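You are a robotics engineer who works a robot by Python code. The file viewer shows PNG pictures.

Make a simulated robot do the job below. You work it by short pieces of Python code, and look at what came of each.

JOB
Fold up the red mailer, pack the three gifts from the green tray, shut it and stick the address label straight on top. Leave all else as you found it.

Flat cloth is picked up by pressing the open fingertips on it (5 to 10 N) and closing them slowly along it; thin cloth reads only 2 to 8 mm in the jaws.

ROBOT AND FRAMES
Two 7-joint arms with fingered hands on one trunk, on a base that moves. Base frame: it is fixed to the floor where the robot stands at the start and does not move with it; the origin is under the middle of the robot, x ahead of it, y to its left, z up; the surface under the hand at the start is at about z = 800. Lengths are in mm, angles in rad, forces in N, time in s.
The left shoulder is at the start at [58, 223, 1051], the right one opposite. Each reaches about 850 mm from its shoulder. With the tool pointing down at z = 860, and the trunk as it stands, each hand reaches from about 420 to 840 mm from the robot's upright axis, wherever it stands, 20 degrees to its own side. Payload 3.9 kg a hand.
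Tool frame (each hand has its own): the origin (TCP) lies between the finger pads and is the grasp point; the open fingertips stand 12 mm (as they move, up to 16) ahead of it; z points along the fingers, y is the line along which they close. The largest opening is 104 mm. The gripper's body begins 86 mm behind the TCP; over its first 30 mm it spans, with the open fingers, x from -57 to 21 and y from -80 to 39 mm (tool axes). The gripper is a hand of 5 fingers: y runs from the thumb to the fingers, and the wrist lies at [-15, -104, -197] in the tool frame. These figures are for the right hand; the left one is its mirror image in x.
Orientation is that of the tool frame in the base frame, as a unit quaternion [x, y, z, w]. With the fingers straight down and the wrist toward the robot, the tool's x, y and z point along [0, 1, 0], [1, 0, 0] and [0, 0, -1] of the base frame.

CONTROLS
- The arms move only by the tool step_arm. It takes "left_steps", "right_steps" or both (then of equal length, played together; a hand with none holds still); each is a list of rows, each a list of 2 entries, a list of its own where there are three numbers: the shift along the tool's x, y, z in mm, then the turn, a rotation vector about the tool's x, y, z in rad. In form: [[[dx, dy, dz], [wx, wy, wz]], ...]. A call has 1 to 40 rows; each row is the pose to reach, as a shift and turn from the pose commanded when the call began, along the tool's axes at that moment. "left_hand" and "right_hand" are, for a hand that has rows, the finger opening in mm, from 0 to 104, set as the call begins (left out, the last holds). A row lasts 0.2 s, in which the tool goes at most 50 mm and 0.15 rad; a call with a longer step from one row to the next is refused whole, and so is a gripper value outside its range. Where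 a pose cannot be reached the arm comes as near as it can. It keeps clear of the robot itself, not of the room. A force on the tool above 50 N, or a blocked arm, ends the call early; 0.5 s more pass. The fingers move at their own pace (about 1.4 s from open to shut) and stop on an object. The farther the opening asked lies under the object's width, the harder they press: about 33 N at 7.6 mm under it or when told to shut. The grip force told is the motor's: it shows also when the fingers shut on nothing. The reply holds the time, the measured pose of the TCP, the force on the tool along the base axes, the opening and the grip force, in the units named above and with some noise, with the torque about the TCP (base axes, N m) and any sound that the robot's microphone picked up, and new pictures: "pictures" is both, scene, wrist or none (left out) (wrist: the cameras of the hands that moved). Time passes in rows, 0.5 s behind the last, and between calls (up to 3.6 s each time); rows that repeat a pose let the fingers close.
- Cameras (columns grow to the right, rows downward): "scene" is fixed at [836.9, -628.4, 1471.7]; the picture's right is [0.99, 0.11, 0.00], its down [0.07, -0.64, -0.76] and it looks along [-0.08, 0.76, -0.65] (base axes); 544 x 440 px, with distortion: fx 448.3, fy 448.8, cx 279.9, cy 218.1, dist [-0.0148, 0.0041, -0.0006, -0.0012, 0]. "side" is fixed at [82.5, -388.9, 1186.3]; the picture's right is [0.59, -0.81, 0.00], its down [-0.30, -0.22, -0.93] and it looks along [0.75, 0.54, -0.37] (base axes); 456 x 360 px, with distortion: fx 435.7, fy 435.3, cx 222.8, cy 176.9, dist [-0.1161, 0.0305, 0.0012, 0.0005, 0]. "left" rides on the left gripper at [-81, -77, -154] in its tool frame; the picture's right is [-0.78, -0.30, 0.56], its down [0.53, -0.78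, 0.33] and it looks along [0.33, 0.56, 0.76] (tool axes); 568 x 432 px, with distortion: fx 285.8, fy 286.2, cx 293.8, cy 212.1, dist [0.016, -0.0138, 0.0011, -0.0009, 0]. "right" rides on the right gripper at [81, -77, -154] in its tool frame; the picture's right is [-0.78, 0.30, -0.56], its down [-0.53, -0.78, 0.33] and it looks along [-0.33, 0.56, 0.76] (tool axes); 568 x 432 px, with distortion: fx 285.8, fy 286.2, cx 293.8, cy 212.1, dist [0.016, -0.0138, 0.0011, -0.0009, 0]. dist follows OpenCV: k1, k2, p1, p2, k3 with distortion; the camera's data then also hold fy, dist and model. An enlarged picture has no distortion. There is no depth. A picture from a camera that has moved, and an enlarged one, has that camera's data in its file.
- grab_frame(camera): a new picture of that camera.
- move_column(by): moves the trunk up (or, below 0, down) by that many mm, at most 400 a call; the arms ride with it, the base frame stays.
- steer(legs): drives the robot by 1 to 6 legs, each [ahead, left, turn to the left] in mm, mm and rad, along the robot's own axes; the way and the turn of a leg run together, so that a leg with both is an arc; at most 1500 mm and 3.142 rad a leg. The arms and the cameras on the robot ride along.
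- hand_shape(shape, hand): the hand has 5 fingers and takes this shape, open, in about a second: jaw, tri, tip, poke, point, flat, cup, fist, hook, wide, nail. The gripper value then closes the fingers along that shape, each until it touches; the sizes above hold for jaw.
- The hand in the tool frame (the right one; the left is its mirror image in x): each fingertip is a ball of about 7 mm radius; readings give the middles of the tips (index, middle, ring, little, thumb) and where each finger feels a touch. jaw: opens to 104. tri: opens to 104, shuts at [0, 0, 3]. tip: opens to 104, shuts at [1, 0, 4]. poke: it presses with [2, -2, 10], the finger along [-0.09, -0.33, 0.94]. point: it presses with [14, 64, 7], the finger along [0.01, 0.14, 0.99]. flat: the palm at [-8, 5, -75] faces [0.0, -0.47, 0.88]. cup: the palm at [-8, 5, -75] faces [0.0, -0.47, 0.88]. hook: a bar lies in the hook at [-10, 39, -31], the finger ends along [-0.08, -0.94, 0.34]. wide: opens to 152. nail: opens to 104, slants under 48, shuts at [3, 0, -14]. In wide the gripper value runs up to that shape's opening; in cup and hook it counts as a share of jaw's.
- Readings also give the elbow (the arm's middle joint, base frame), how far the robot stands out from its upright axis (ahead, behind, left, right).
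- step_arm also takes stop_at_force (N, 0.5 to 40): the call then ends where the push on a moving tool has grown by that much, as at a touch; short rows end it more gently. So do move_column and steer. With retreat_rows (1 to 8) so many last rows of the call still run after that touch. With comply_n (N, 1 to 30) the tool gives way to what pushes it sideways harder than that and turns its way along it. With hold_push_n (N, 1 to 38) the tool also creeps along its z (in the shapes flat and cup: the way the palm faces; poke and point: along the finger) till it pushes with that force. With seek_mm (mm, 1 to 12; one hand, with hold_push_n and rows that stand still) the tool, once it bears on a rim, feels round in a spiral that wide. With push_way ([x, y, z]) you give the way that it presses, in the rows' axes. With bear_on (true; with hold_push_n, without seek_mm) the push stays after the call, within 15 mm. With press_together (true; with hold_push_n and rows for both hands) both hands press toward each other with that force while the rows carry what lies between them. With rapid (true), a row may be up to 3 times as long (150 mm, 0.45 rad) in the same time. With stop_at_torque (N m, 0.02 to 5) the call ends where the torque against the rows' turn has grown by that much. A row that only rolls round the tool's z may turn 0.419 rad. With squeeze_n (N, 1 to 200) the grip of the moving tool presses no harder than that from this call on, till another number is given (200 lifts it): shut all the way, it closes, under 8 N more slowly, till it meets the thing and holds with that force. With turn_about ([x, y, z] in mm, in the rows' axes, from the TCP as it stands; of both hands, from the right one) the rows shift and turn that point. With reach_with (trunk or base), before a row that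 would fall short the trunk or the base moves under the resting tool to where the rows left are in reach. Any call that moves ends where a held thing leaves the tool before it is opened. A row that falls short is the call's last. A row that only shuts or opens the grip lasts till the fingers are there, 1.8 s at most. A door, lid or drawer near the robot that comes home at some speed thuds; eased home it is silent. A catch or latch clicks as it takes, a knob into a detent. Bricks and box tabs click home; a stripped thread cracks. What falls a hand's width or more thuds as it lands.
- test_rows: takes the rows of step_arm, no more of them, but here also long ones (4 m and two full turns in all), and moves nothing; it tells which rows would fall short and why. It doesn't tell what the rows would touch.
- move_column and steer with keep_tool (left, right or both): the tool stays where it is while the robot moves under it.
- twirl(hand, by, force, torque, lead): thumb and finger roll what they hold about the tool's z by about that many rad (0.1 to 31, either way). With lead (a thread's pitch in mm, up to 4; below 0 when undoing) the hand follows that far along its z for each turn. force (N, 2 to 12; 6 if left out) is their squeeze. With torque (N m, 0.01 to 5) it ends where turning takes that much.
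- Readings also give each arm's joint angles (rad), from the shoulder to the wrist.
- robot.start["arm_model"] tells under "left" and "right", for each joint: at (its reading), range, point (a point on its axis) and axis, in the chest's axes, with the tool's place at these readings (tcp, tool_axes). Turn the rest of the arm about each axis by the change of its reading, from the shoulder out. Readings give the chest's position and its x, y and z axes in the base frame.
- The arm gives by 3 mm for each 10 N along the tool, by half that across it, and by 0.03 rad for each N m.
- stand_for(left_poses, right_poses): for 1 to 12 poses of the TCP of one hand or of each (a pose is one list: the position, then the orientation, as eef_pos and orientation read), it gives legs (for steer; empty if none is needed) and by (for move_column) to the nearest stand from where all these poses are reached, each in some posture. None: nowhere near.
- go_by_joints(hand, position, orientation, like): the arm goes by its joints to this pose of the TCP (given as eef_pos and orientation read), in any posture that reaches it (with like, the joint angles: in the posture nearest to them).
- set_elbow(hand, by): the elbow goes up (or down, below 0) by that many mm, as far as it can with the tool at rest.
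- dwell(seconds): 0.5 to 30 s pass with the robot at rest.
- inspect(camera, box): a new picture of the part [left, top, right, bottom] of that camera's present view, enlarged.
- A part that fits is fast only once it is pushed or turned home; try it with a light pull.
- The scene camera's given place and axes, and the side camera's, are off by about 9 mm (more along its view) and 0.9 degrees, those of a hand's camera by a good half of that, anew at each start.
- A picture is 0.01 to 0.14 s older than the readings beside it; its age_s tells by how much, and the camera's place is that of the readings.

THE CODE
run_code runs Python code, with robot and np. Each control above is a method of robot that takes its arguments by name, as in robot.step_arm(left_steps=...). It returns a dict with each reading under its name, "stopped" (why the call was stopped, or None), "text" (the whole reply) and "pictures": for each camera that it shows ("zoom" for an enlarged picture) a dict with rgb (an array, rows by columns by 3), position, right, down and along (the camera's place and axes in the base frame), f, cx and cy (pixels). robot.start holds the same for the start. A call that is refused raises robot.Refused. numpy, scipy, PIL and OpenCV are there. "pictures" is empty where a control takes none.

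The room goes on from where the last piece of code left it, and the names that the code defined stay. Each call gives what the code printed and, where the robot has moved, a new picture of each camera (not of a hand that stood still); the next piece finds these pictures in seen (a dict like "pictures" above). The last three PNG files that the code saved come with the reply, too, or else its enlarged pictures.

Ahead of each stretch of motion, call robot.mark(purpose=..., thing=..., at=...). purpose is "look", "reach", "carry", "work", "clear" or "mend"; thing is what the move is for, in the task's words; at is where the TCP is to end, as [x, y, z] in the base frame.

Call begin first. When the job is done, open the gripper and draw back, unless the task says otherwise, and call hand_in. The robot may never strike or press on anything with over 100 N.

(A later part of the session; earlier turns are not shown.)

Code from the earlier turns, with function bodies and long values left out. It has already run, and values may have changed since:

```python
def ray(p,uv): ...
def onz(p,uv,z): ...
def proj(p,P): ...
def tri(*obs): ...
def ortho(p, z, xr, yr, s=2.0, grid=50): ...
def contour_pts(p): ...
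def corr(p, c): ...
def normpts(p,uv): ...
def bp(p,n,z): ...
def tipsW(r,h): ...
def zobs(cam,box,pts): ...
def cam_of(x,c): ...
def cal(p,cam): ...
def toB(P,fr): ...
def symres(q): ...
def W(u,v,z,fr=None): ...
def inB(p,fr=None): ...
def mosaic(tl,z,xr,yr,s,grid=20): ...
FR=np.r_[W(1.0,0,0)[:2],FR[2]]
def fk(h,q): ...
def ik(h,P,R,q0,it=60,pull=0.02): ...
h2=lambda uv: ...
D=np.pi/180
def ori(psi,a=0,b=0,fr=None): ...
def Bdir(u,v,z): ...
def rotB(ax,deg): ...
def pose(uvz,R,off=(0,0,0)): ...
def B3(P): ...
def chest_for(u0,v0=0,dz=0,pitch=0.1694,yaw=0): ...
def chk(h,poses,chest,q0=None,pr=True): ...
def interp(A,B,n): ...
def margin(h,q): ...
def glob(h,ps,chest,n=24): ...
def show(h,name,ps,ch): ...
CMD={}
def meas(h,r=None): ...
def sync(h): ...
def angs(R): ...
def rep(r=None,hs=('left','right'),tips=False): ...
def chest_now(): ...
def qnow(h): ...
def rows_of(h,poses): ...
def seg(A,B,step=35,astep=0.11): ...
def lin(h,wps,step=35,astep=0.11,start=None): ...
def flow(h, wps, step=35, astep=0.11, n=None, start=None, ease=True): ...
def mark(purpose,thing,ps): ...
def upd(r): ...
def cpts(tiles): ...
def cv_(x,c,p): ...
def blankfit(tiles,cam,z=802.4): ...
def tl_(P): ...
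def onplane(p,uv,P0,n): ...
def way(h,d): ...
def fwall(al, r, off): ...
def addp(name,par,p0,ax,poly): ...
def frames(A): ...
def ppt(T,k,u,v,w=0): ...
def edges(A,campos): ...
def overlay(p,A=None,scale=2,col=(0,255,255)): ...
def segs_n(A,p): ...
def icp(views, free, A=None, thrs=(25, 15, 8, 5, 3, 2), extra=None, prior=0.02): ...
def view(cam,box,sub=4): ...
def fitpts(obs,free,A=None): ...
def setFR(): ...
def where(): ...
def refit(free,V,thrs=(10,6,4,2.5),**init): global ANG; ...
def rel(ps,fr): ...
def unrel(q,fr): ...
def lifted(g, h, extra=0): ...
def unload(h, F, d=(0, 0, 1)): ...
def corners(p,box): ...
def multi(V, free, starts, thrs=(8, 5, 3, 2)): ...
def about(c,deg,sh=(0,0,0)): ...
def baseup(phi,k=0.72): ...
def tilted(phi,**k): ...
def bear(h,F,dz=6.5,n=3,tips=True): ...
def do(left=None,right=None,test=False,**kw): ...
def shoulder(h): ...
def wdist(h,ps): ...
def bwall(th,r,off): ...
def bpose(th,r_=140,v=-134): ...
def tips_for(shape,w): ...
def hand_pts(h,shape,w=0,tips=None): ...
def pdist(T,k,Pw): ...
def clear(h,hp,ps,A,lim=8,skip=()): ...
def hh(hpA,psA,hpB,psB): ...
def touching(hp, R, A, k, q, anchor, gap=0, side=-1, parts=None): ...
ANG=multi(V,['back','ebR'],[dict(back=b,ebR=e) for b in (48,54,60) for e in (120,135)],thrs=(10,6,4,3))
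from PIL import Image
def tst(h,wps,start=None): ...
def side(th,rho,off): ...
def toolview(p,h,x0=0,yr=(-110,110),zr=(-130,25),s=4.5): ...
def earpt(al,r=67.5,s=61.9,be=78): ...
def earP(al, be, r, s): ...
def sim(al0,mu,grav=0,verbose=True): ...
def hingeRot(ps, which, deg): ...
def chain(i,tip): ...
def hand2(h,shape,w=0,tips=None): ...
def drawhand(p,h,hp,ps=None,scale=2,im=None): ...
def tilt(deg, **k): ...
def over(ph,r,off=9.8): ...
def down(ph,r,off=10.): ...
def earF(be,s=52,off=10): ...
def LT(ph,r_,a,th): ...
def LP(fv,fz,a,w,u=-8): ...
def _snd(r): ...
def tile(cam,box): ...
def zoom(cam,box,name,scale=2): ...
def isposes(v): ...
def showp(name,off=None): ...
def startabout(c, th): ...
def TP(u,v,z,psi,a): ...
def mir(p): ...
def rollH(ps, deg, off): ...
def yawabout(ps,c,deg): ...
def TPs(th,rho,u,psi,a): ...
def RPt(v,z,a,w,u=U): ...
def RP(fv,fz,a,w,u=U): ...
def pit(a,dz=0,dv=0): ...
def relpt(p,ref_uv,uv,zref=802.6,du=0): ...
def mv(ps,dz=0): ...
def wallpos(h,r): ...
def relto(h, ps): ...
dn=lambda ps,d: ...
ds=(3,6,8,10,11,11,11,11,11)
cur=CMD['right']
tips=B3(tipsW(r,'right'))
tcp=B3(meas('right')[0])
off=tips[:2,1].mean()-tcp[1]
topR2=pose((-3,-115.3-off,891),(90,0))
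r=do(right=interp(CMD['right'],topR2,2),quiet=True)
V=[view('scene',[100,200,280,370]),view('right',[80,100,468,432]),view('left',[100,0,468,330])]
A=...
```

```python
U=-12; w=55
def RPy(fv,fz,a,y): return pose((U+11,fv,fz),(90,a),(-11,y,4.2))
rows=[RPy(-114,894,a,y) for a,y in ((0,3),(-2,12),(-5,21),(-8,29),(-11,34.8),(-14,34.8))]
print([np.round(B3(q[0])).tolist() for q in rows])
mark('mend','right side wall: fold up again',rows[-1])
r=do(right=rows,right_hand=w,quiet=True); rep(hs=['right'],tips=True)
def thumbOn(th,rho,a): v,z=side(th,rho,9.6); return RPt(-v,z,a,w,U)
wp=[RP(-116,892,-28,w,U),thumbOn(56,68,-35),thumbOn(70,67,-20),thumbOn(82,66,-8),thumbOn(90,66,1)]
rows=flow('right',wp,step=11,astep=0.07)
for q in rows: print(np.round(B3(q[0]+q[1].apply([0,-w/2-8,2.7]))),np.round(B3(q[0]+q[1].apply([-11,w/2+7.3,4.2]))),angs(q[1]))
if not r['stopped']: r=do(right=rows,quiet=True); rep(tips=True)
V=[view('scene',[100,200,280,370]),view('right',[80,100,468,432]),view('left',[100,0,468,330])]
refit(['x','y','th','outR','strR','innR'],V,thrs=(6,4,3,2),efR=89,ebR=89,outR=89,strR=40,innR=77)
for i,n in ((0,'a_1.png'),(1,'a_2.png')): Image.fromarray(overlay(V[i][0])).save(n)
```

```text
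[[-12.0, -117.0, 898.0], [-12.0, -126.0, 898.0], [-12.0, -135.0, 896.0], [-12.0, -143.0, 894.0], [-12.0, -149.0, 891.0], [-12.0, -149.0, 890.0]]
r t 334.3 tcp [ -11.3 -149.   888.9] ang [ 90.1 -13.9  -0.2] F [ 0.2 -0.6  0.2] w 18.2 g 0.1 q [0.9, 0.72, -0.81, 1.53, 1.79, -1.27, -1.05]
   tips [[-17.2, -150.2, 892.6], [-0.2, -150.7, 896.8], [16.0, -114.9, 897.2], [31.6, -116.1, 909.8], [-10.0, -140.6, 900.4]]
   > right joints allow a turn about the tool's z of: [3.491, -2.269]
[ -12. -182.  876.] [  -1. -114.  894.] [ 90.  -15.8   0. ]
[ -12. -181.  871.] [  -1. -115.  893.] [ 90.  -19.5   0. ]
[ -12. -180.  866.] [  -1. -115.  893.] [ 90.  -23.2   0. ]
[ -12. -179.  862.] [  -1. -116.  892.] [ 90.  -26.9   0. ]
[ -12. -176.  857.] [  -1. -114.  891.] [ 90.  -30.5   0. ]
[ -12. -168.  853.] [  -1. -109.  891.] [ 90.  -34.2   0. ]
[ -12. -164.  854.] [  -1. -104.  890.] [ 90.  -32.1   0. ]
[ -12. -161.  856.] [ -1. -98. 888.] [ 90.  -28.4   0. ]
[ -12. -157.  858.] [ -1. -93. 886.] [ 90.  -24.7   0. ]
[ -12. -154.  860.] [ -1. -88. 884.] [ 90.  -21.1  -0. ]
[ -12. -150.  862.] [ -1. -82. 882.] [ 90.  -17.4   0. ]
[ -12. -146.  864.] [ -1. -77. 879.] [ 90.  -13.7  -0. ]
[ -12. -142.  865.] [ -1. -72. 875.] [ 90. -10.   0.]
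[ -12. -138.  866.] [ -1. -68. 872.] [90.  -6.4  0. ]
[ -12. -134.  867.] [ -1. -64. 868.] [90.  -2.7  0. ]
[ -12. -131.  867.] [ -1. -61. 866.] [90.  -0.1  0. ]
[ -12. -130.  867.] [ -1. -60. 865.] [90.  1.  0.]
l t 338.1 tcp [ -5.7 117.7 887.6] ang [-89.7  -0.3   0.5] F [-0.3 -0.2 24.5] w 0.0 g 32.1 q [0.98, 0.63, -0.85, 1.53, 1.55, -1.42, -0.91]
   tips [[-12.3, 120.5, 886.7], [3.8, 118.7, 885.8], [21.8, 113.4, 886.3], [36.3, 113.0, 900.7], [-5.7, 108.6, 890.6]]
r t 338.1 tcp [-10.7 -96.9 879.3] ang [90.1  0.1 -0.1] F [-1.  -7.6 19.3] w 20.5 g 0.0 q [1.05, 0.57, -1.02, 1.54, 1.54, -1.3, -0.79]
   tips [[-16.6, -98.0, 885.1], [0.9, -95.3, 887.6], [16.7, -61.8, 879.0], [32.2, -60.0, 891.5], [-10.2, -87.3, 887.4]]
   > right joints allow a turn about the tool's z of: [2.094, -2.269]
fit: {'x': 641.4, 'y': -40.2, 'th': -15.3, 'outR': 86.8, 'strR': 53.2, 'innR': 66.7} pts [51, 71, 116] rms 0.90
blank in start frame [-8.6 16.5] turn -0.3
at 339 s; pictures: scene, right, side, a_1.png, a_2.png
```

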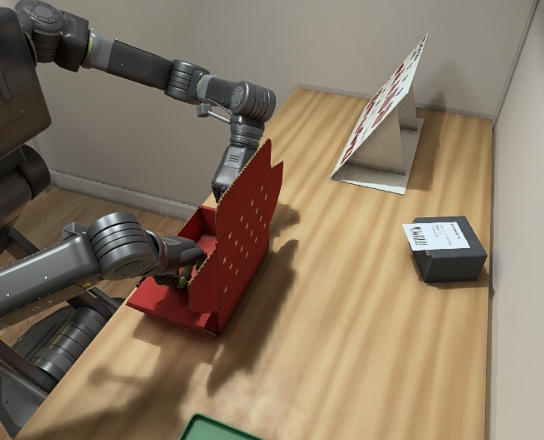

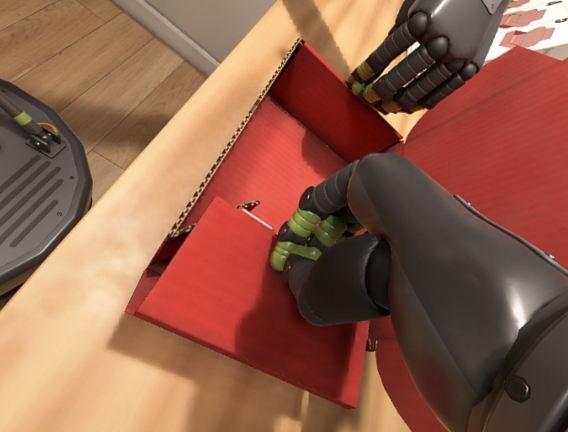

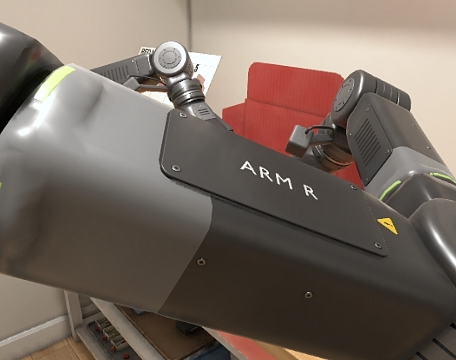

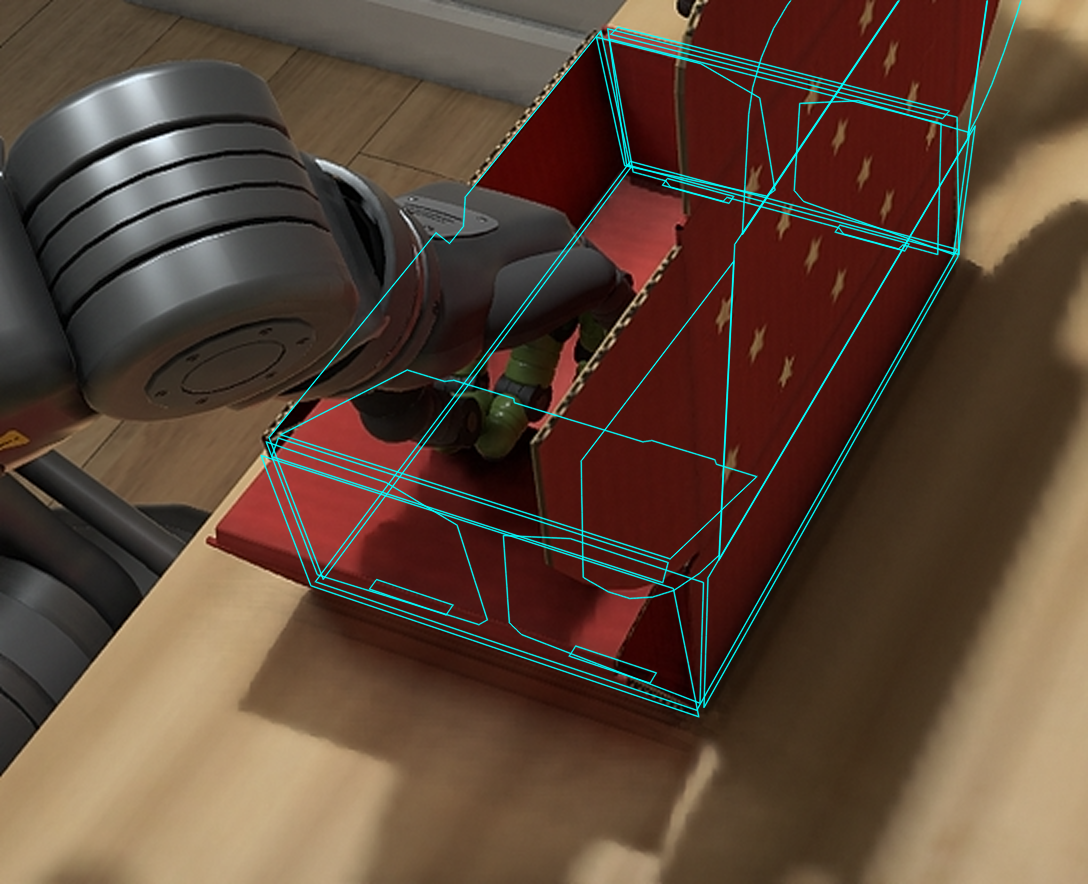

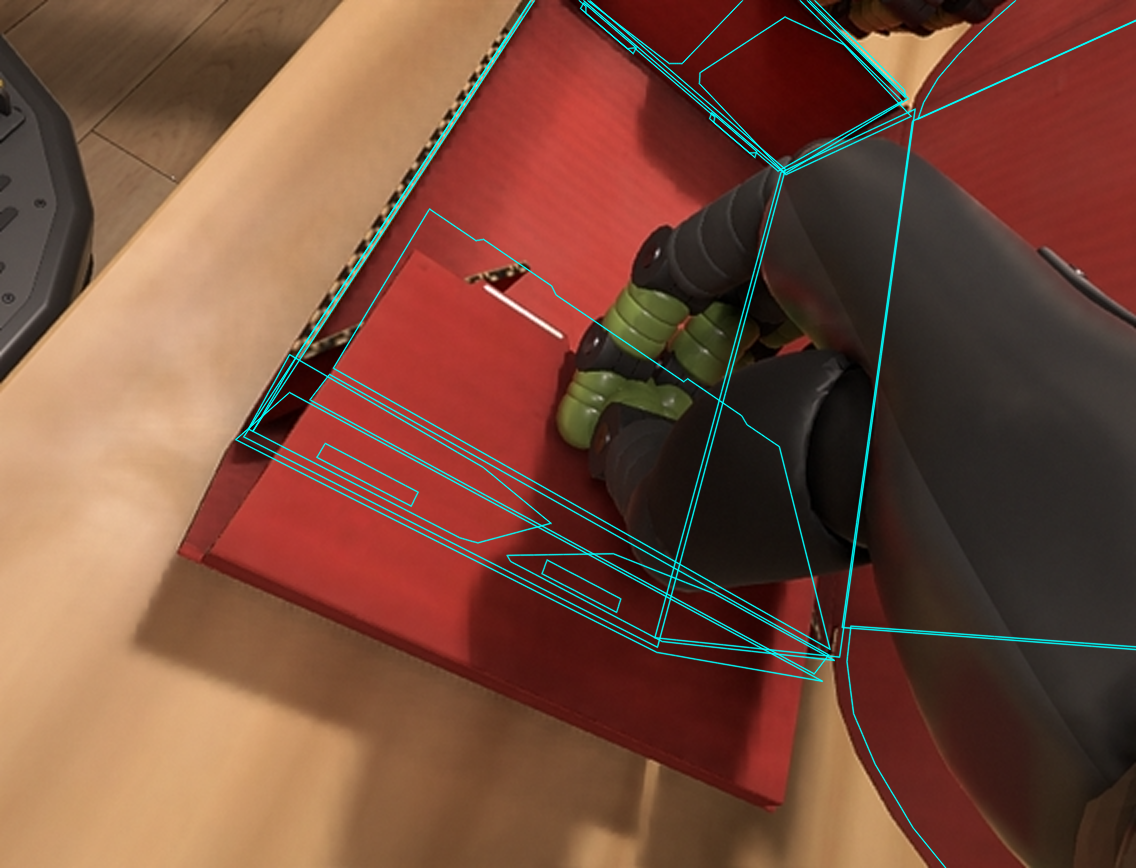

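```python
tgt=pose((-12,-112,915),(90,0))
mark('mend','right hand: lift off and free the thumb',tgt)
r=do(right=flow('right',[pose((-12,-100,895),(90,0)),tgt],n=5)+[tgt]*2,right_hand=104,quiet=True); rep(hs=['right'],tips=True); print(r['right_fingertips'])
z1=zoom('scene',[100,200,280,370],'a_1.png'); z2=zoom('right',[80,100,468,432],'a_2.png')
```

```text
r t 341.0 tcp [ -12.9 -113.   914.2] ang [90.2 -0.1  0. ] F [ 0.  -0.8 -0.4] w 100.9 g 0.0 q [1.1, 0.6, -0.98, 1.57, 1.59, -1.36, -0.77]
   tips [[-18.9, -55.8, 911.2], [-1.9, -53.4, 909.7], [15.0, -53.6, 912.9], [28.8, -58.6, 931.7], [-12.3, -173.0, 911.9]]
   > left_mean force: [-3.72, 0.73, 25.07]
   > right_mean force: [0.19, -0.19, 0.02]
   > right joints allow a turn about the tool's z of: [3.491, -2.269]
[[5.8, 57.2, 3.1], [-11.2, 59.5, 4.6], [-28.1, 59.3, 1.4], [-41.9, 54.3, -17.4], [-0.4, -60.0, 2.2]]
at 341 s; pictures: scene, right, side, a_1.png, a_2.png
```

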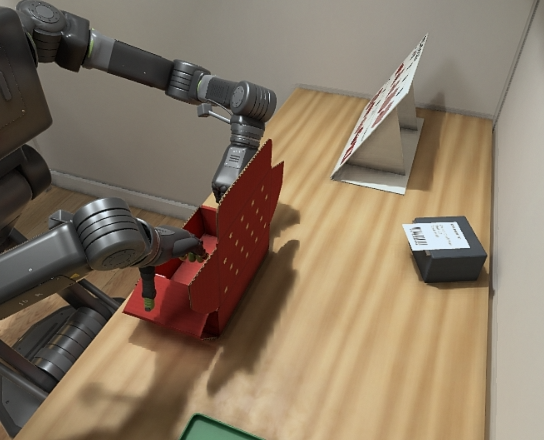

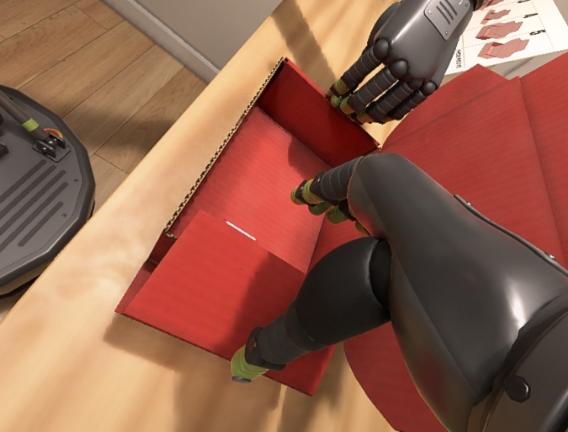

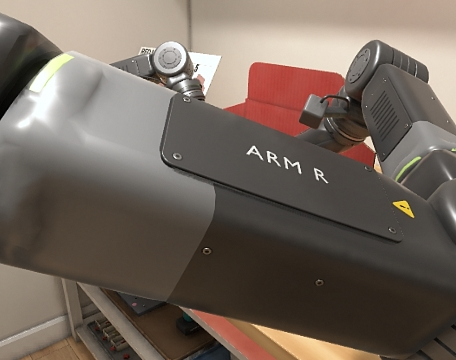

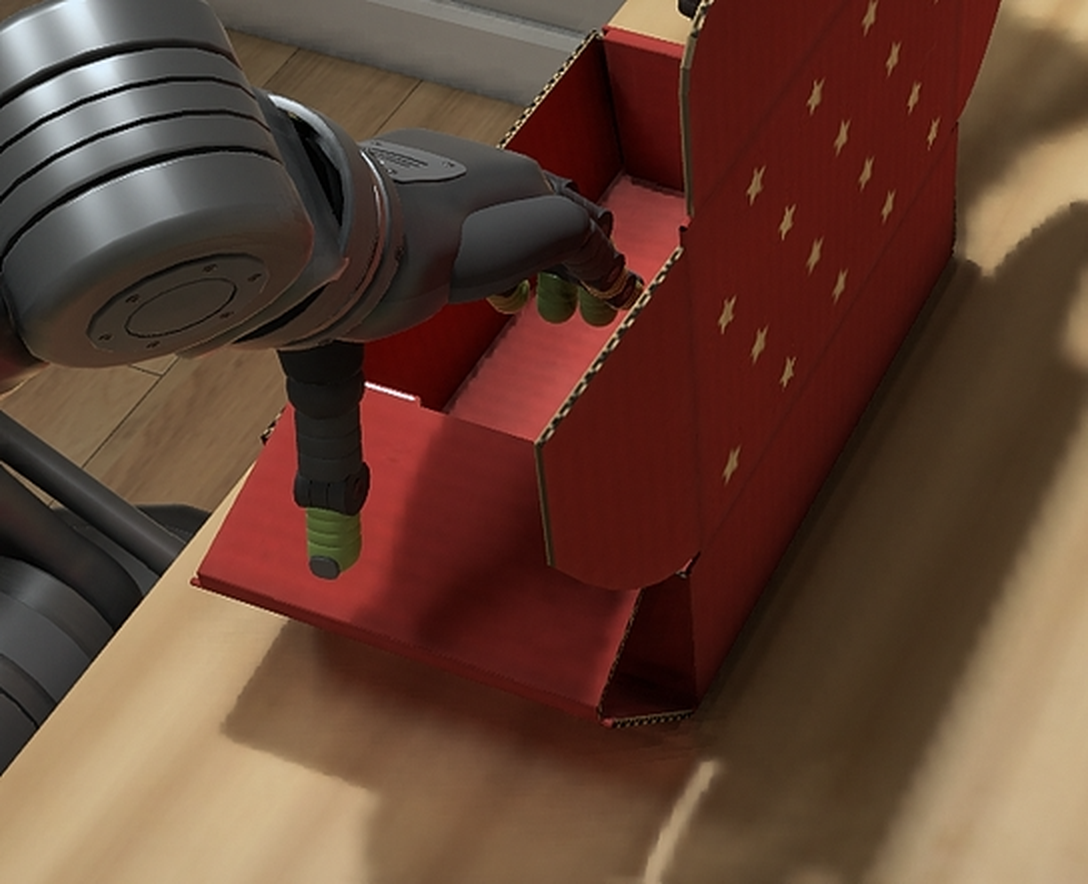

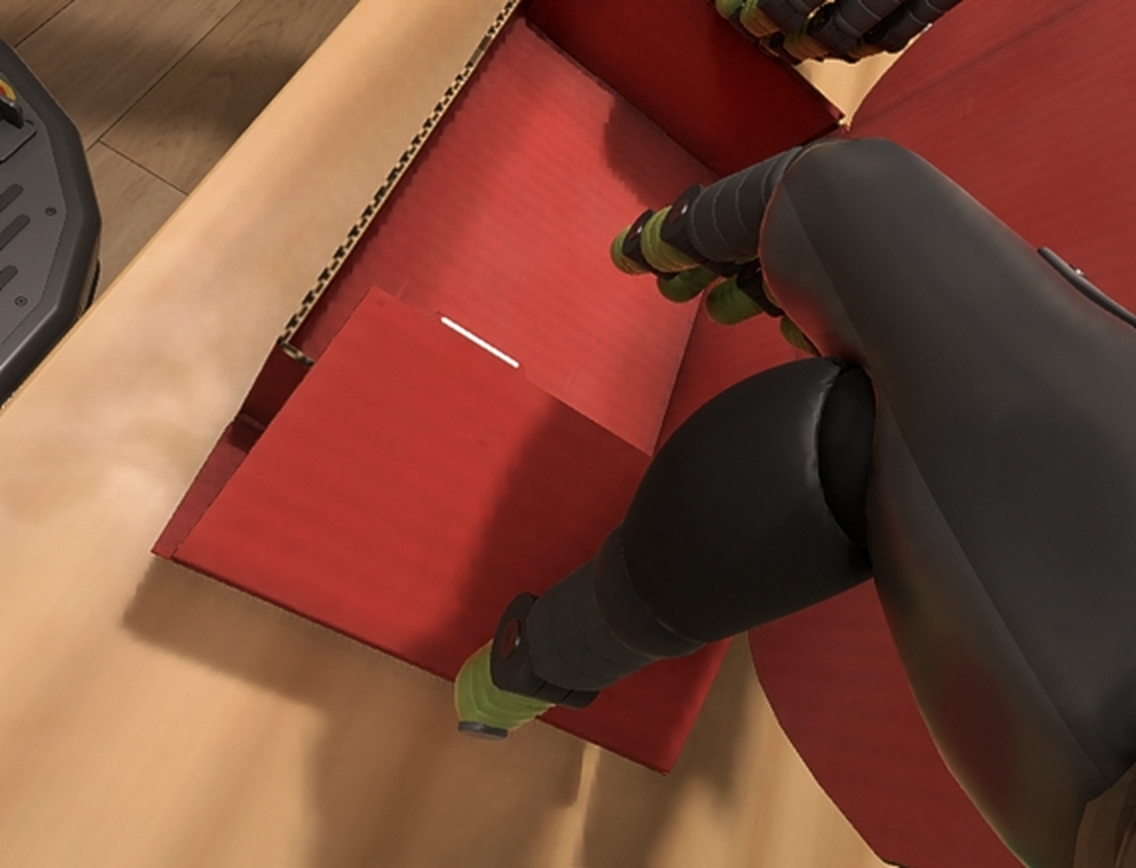

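```python
V=[view('scene',[100,130,300,370]),view('right',[80,0,568,432]),view('left',[0,0,468,330]),view('side',[200,40,420,200])]
P0=W(-3,-2,0,FR)
refit(['x','y','th','outR','strR','innR','front','back'],V,thrs=(8,5,3,2),x=P0[0],y=P0[1],efR=82,ebR=82,outR=50,strR=45,innR=65,back=87.5)
refit(['efR','ebR','lid','dustR','back'],V,thrs=(5,3,2))
for i,n in ((0,'a_1.png'),(1,'a_2.png'),(2,'a_3.png')): Image.fromarray(overlay(V[i][0])).save(n)
```

```text
fit: {'x': 640.1, 'y': -42.6, 'th': -15.6, 'outR': 51.8, 'strR': 34.2, 'innR': 73.5, 'front': 85.3, 'back': 87.6} pts [94, 198, 207, 77] rms 0.93
blank in start frame [-9.3 13.9] turn -0.6
fit: {'efR': 83.2, 'ebR': 83.4, 'lid': -0.3, 'dustR': 12.1, 'back': 87.4} pts [94, 196, 209, 75] rms 0.91
blank in start frame [-9.3 13.9] turn -0.6
at 341 s; pictures: a_1.png, a_2.png, a_3.png
```

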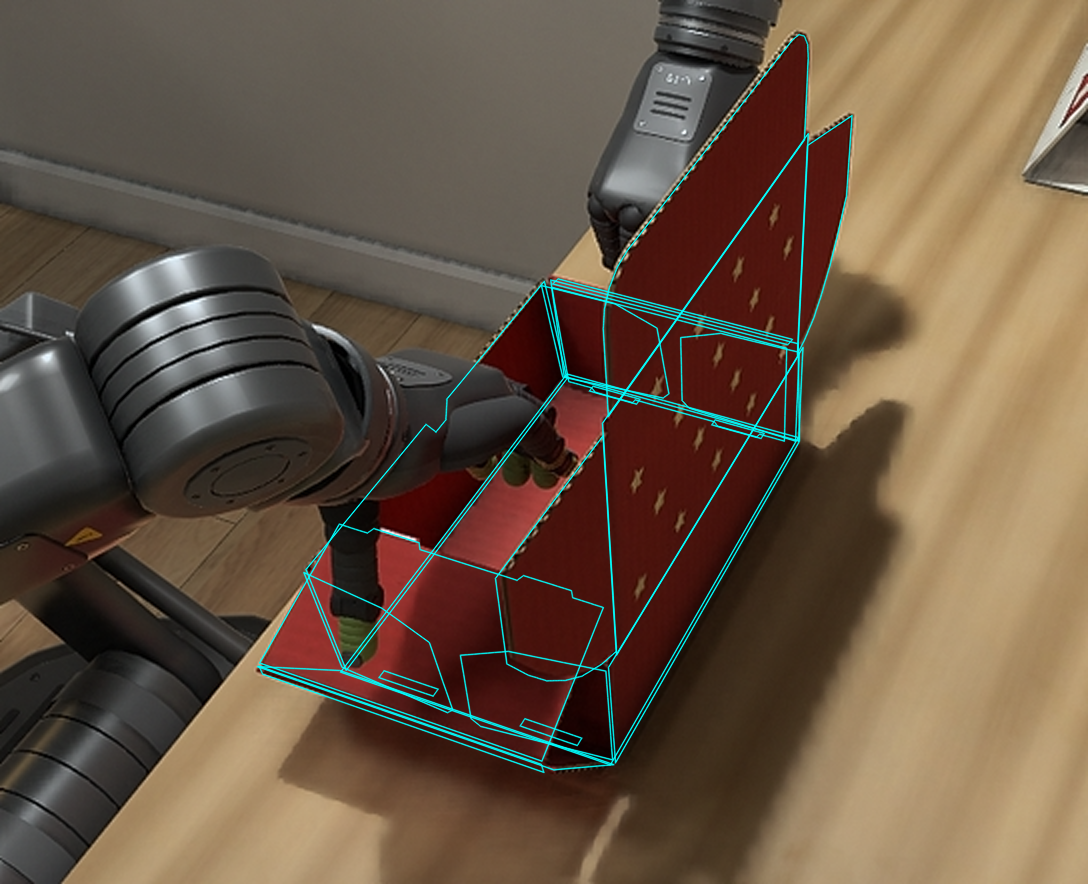

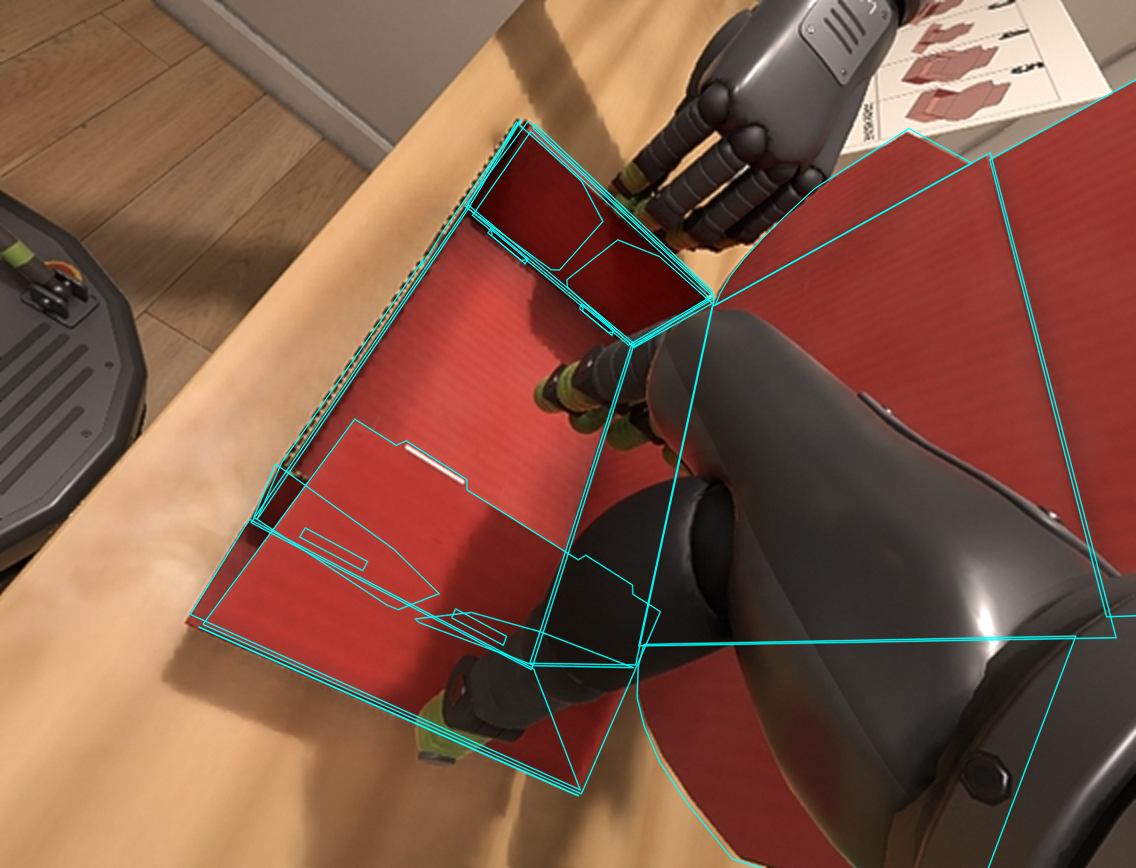

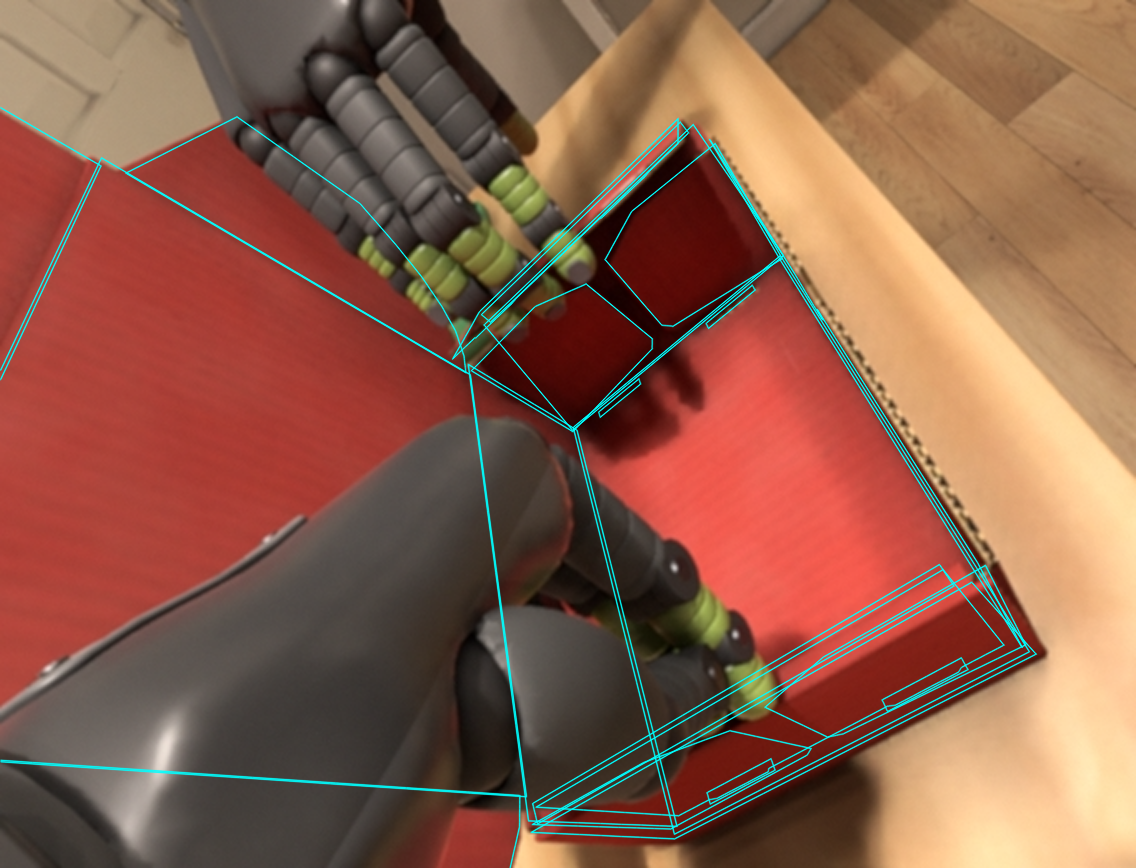

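```python
U=-16; w=55
rows=flow('right',[RP(-108,912,-6,w,U),RP(-114,902,-16,w,U)],n=6)
mark('mend','right side wall: fold up again',rows[-1])
r=do(right=rows,right_hand=w,quiet=True); rep(hs=['right'],tips=True)
tp=np.array(r['right_fingertips'])
assert abs(r['right_gripper_width']-w)<4 and tp[4,1]<-30 and not r['stopped']
wp=[RP(-117,897,-32,w,U),thumbOn(56,68,-39),thumbOn(70,67,-23),thumbOn(82,66,-9),thumbOn(90,66,1)]
rows=flow('right',wp,step=11,astep=0.07)
hp55=hand2('right','jaw',w)
for q in rows[::3]: print(np.round(B3(q[0]+q[1].apply([0,-w/2-8,2.7]))),np.round(B3(q[0]+q[1].apply([-11,w/2+7.3,4.2]))),angs(q[1]),clear('right',hp55,q,ANG,lim=10,skip=('outR','strR','innR')))
r=do(right=rows,quiet=True); rep(tips=True)
V=[view('scene',[100,200,280,370]),view('right',[80,100,468,432]),view('left',[100,0,468,330])]
refit(['x','y','th','outR','strR','innR'],V,thrs=(6,4,3,2),efR=89,ebR=89,outR=89,strR=40,innR=77)
for i,n in ((0,'a_1.png'),(1,'a_2.png')): Image.fromarray(overlay(V[i][0])).save(n)
```

```text
r t 342.9 tcp [ -15.1 -149.2  896.1] ang [ 90.1 -16.    0.1] F [-0.2  0.4  0.2] w 54.7 g 0.1 q [0.89, 0.73, -0.81, 1.53, 1.83, -1.26, -1.07]
   tips [[-20.9, -114.6, 901.7], [-4.0, -113.9, 902.1], [13.4, -115.0, 904.9], [27.2, -116.8, 918.7], [-14.9, -183.2, 882.9]]
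   > right joints allow a turn about the tool's z of: [3.491, -2.269]
[ -16. -182.  881.] [  -5. -114.  901.] [ 90.  -17.9   0. ] []
[ -16. -178.  865.] [  -5. -116.  898.] [ 90.  -29.3   0. ] []
[ -16. -165.  853.] [  -5. -108.  894.] [ 90.  -37.1   0. ] []
[ -16. -155.  859.] [ -5. -91. 889.] [ 90.  -25.7   0. ] []
[ -16. -144.  864.] [ -5. -76. 880.] [ 90.  -14.3   0. ] ['efR-thumb 10(-134,-185,out)']
[ -16. -134.  867.] [ -5. -63. 869.] [90.  -2.8  0. ] ['efR-thumb -1(-136,-184,out)']
l t 346.9 tcp [ -8.5 118.6 887.6] ang [-89.6  -0.4   0.3] F [-3.2 -0.6 24.6] w 0.0 g 31.8 q [0.98, 0.63, -0.85, 1.53, 1.55, -1.42, -0.9]
   tips [[-15.1, 121.4, 886.7], [1.0, 119.6, 885.7], [19.0, 114.4, 886.2], [33.6, 114.0, 900.5], [-8.5, 109.6, 890.7]]
r t 346.9 tcp [-15.6 -93.8 869.3] ang [90.3  0.9 -0.1] F [ 0.2 -1.3  1. ] w 54.7 g 0.1 q [1.05, 0.58, -1.05, 1.56, 1.53, -1.27, -0.77]
   tips [[-21.5, -59.1, 864.5], [-4.8, -59.7, 865.1], [12.8, -58.4, 867.9], [26.5, -56.0, 881.7], [-15.3, -130.2, 866.6]]
   > right_touch: [-, -, -, -, [0.4, -29.3, 3.4]]
   > right joints allow a turn about the tool's z of: [2.094, -2.443]
fit: {'x': 641.0, 'y': -43.8, 'th': -15.4, 'outR': 88.6, 'strR': 45.0, 'innR': 72.5} pts [67, 151, 181] rms 0.95
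blank in start frame [-8.  12.9] turn -0.4
at 347 s; pictures: scene, right, side, a_1.png, a_2.png
```

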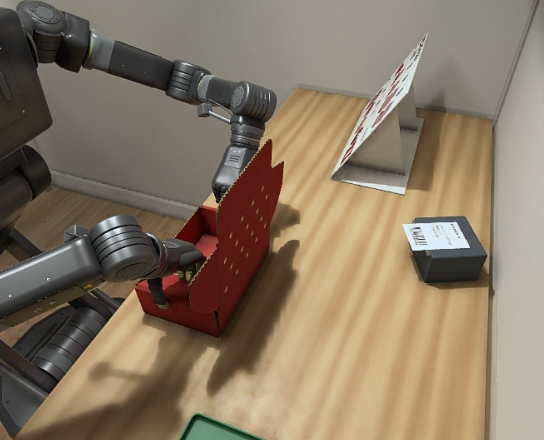

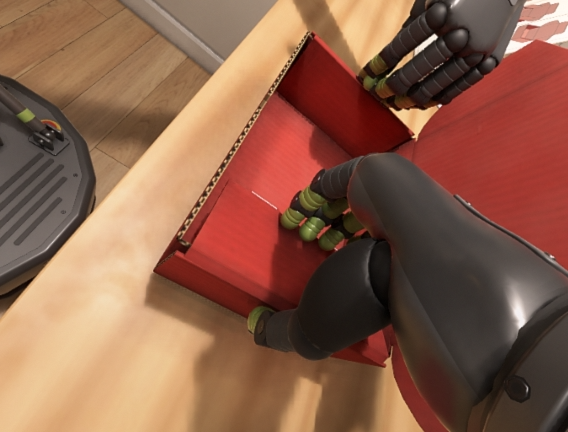

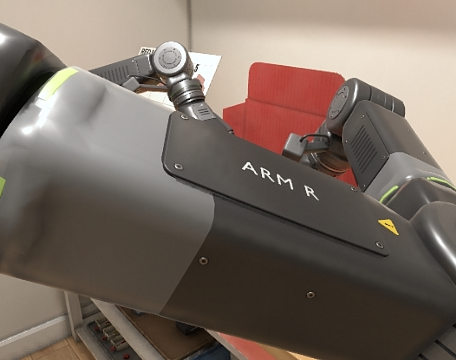

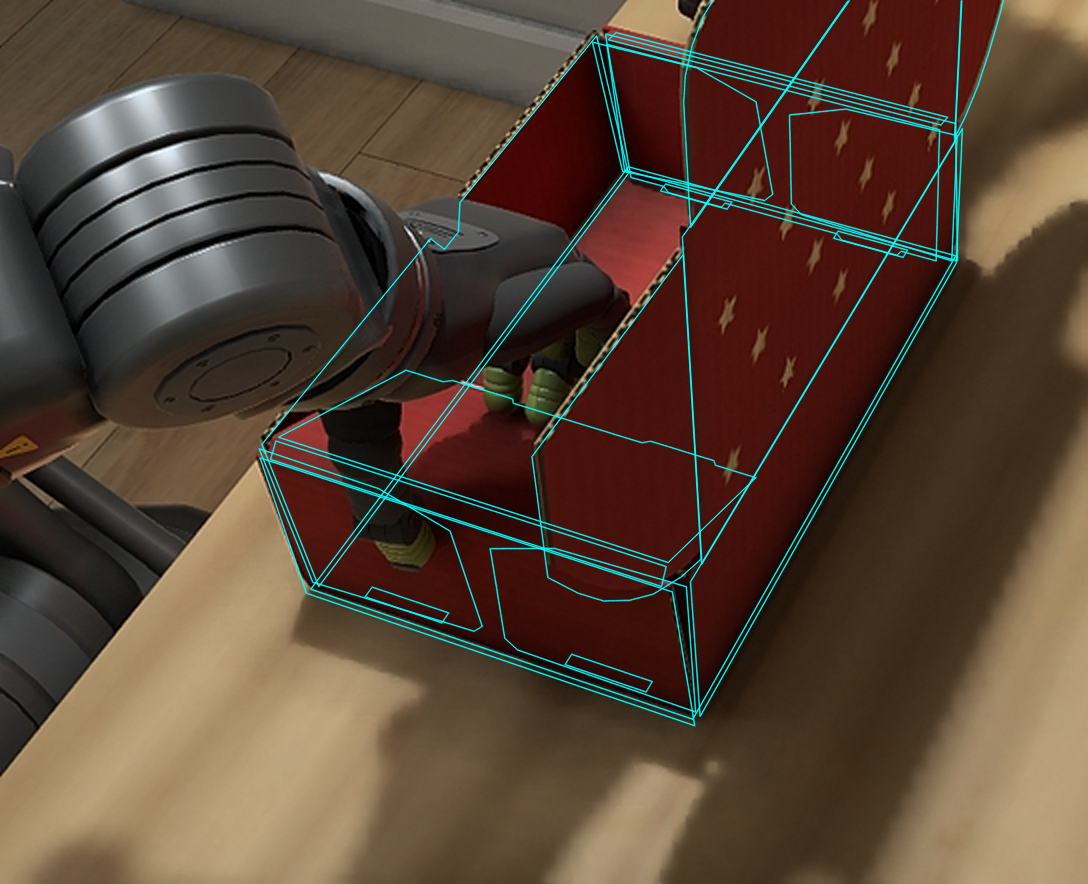

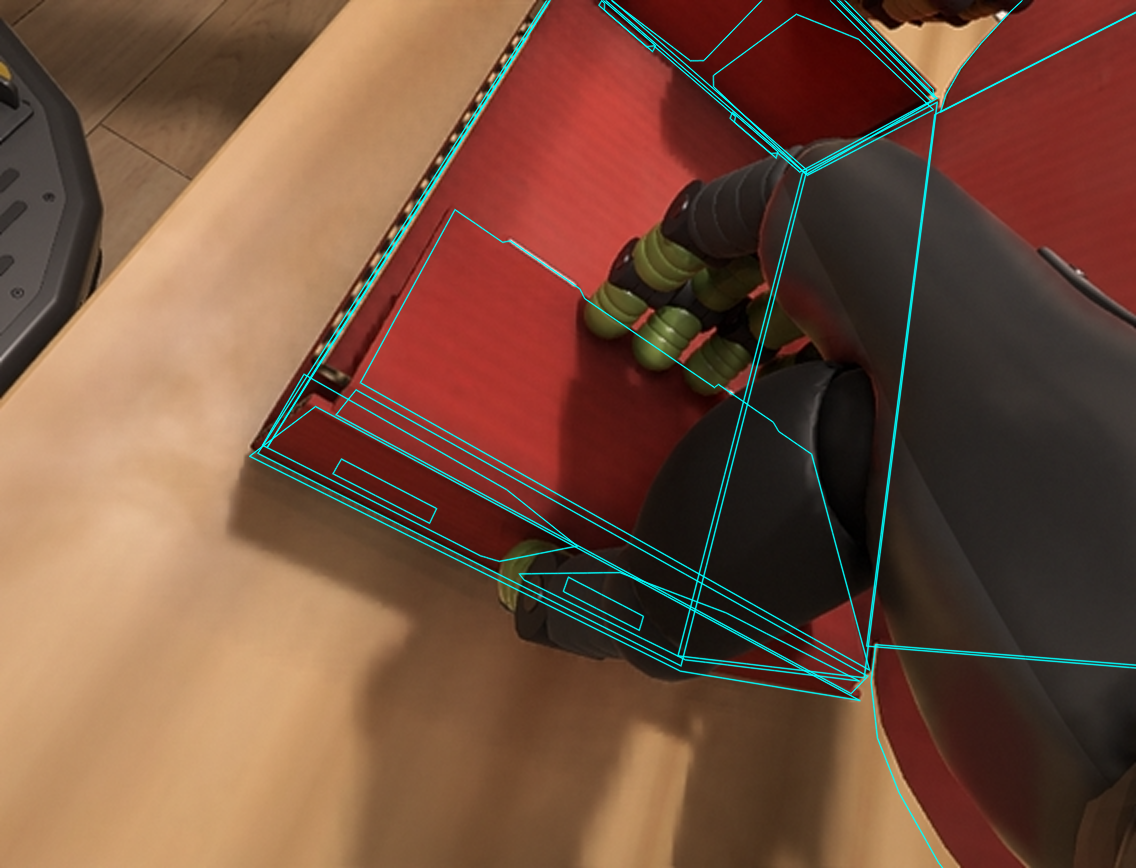

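```python
wp=[RP(-63,855,8,w,U),RP(-70,844,9,w,U),RP(-78.5,830,1,w,U)]
rows=flow('right',wp,step=8,astep=0.06)
mark('mend','right side flap: tabs into slots',rows[-1])
r=do(right=rows,quiet=True); rep(hs=['right'],tips=True)
assert not r['stopped']
r=do(right=[CMD['right']]*6,right_hand=0,squeeze_n=32,quiet=True); rep(hs=['right'],tips=True)
z3=zoom('left',[150,60,330,190],'a_3.png')
```

```text
r t 349.0 tcp [ -18.1 -111.2  832.8] ang [90.3  0.9 -0. ] F [0.3 0.3 0.9] w 55.0 g 0.1 q [0.99, 0.6, -1.05, 1.52, 1.53, -1.23, -0.87]
   tips [[-24.6, -76.7, 828.1], [-8.3, -76.1, 828.7], [10.2, -75.8, 831.3], [24.0, -73.4, 845.1], [-18.2, -146.1, 829.8]]
   > right_touch: [[7.6, 28.9, 7.2], [-12.0, 29.5, 7.3], -, -, -]
   > right joints allow a turn about the tool's z of: [2.269, -2.269]
r t 352.4 tcp [ -17.1 -118.4  830.2] ang [90.1  1.4  0.2] F [ -0.6 -13.7  -0.5] w 18.6 g 31.4 q [0.99, 0.61, -1.05, 1.52, 1.53, -1.24, -0.87]
   tips [[-23.2, -100.1, 828.0], [-6.3, -99.4, 828.7], [9.3, -99.5, 830.2], [24.9, -93.2, 841.3], [-18.4, -118.9, 830.7]]
   > left_mean force: [-2.29, 1.85, 24.87]
   > right_mean force: [-1.25, -3.71, 0.22]
   > right_touch: [[6.2, 13.2, 2.2], [-10.3, 13.3, 0.7], [-26.8, 13.0, -0.1], -, [0.7, 4.1, -0.1]]
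   > right joints allow a turn about the tool's z of: [2.269, -2.269]
at 352 s; pictures: scene, right, side, a_3.png
```

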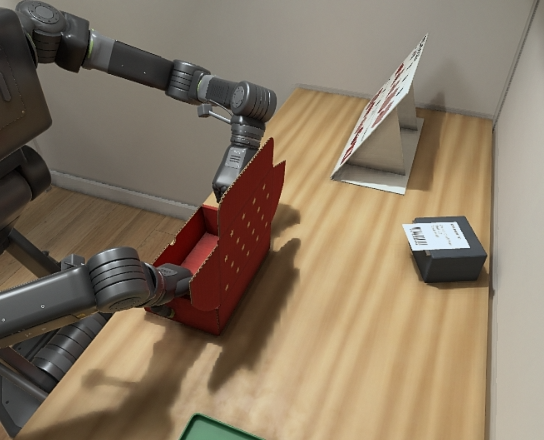

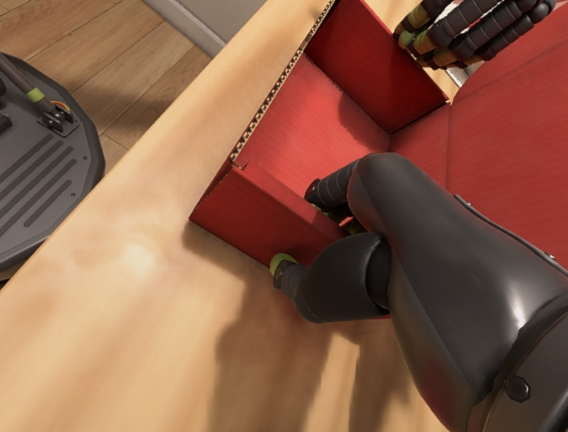

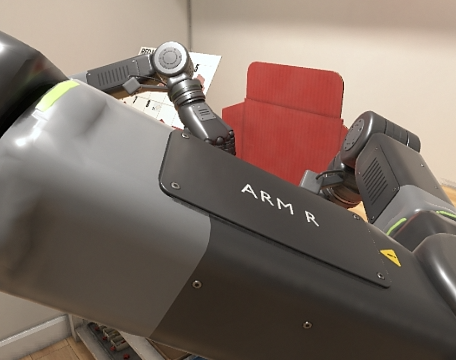

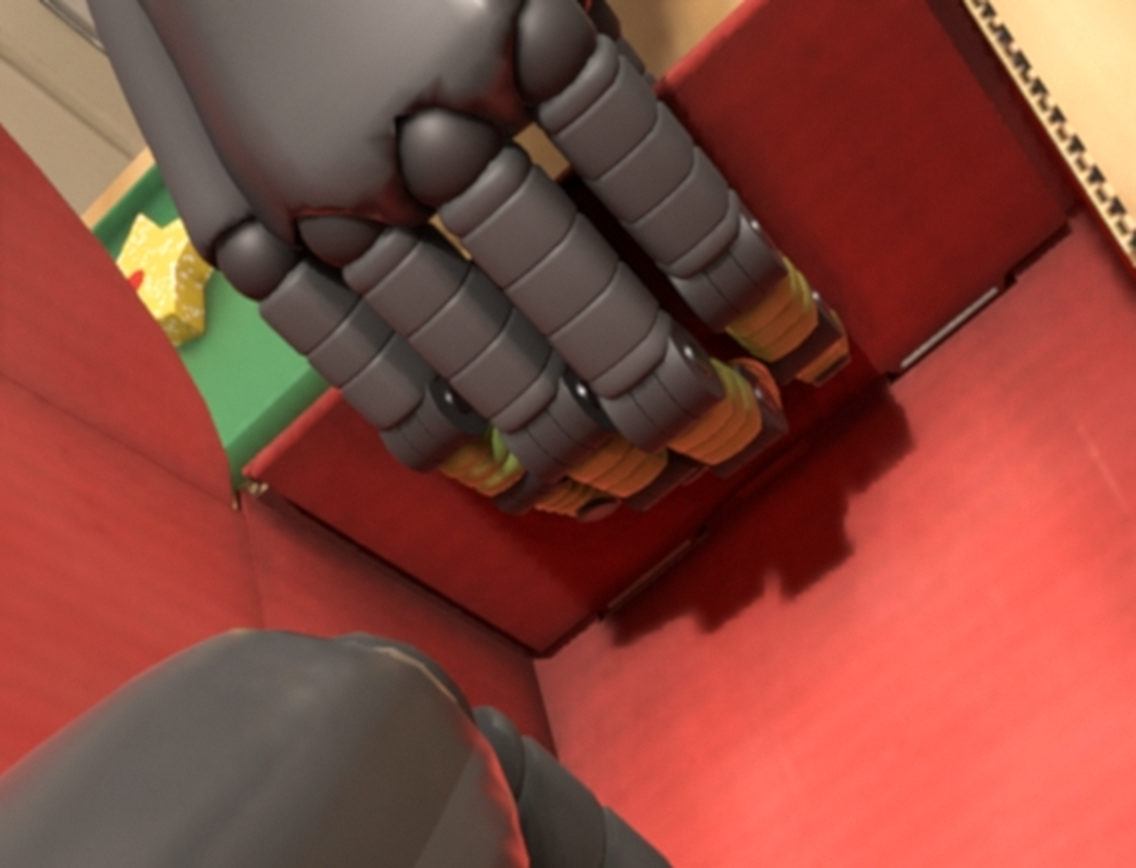

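```python
cur=CMD['right']; tgt=(cur[0]+Bdir(0,-5,0),cur[1])
r=do(right=interp(cur,tgt,2)+[tgt],quiet=True); rep(hs=['right'],tips=True)
t=r['right_touch']; P,R=meas('right'); vin=B3(P+R.apply(np.mean([q for q in t[:2]],0)))[1]; print('inner face v',round(vin,1))
w=28; U=-4
top=RP(vin,895,-6,w,U)
rows=[CMD['right']]+flow('right',[pose((-15,vin-5,842),(90,0)),pose((-8,vin-7,886),(90,-2)),top],n=7)
mark('reach','right side wall: top',top)
r=do(right=rows,right_hand=w,quiet=True); rep(hs=['right'],tips=True)
Vr=[view('right',[80,60,468,432])]
A=icp(Vr,['x','y','th','z'],dict(ANG,outR=90,strR=76,innR=104,efR=90,ebR=90,strL=90,innL=90,x=W(0,6,0)[0],y=W(0,6,0)[1]),thrs=(6,4,3,2))
frA=np.array([A['x'],A['y'],A['th']*D]); print('tips in box as seen by right cam',np.round(toB(tipsW(r,'right'),frA),1).tolist(),A['z'])
Image.fromarray(overlay(Vr[0][0],A)).save('a_1.png'); z3=zoom('left',[150,60,330,190],'a_3.png')
```

```text
r t 353.5 tcp [ -16.5 -120.6  831.6] ang [90.3  1.2 -0. ] F [-1.2 -3.6  0.6] w 17.7 g 31.9 q [0.99, 0.62, -1.05, 1.52, 1.54, -1.24, -0.88]
   tips [[-21.4, -102.2, 828.3], [-6.2, -102.0, 828.8], [9.8, -101.6, 831.7], [25.6, -97.9, 843.5], [-18.0, -120.6, 831.3]]
   > right_touch: [[5.0, 13.7, 3.3], [-10.5, 14.3, 2.5], [-26.9, 14.1, -1.9], -, [0.1, 4.9, -0.4]]
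   > right joints allow a turn about the tool's z of: [2.269, -2.269]
inner face v -106.6
r t 356.6 tcp [  -3.9 -126.7  895.8] ang [90.4 -6.1  0.1] F [0.4 0.1 0.3] w 27.2 g 0.1 q [1.04, 0.66, -0.96, 1.51, 1.7, -1.28, -0.93]
   tips [[-10.1, -105.2, 894.4], [7.7, -105.6, 894.4], [23.7, -104.1, 898.0], [36.7, -103.2, 910.4], [-3.7, -148.2, 890.8]]
   > right joints allow a turn about the tool's z of: [3.491, -2.269]
fit: {'x': 644.4, 'y': -39.7, 'th': -15.3, 'z': 800.1} pts [105] rms 0.69
tips in box as seen by right cam [[-12.4, -110.1], [5.4, -110.5], [21.4, -109.0], [34.3, -108.1], [-6.2, -153.1]] 800.1423716429198
at 357 s; pictures: scene, right, side, a_1.png, a_3.png
```

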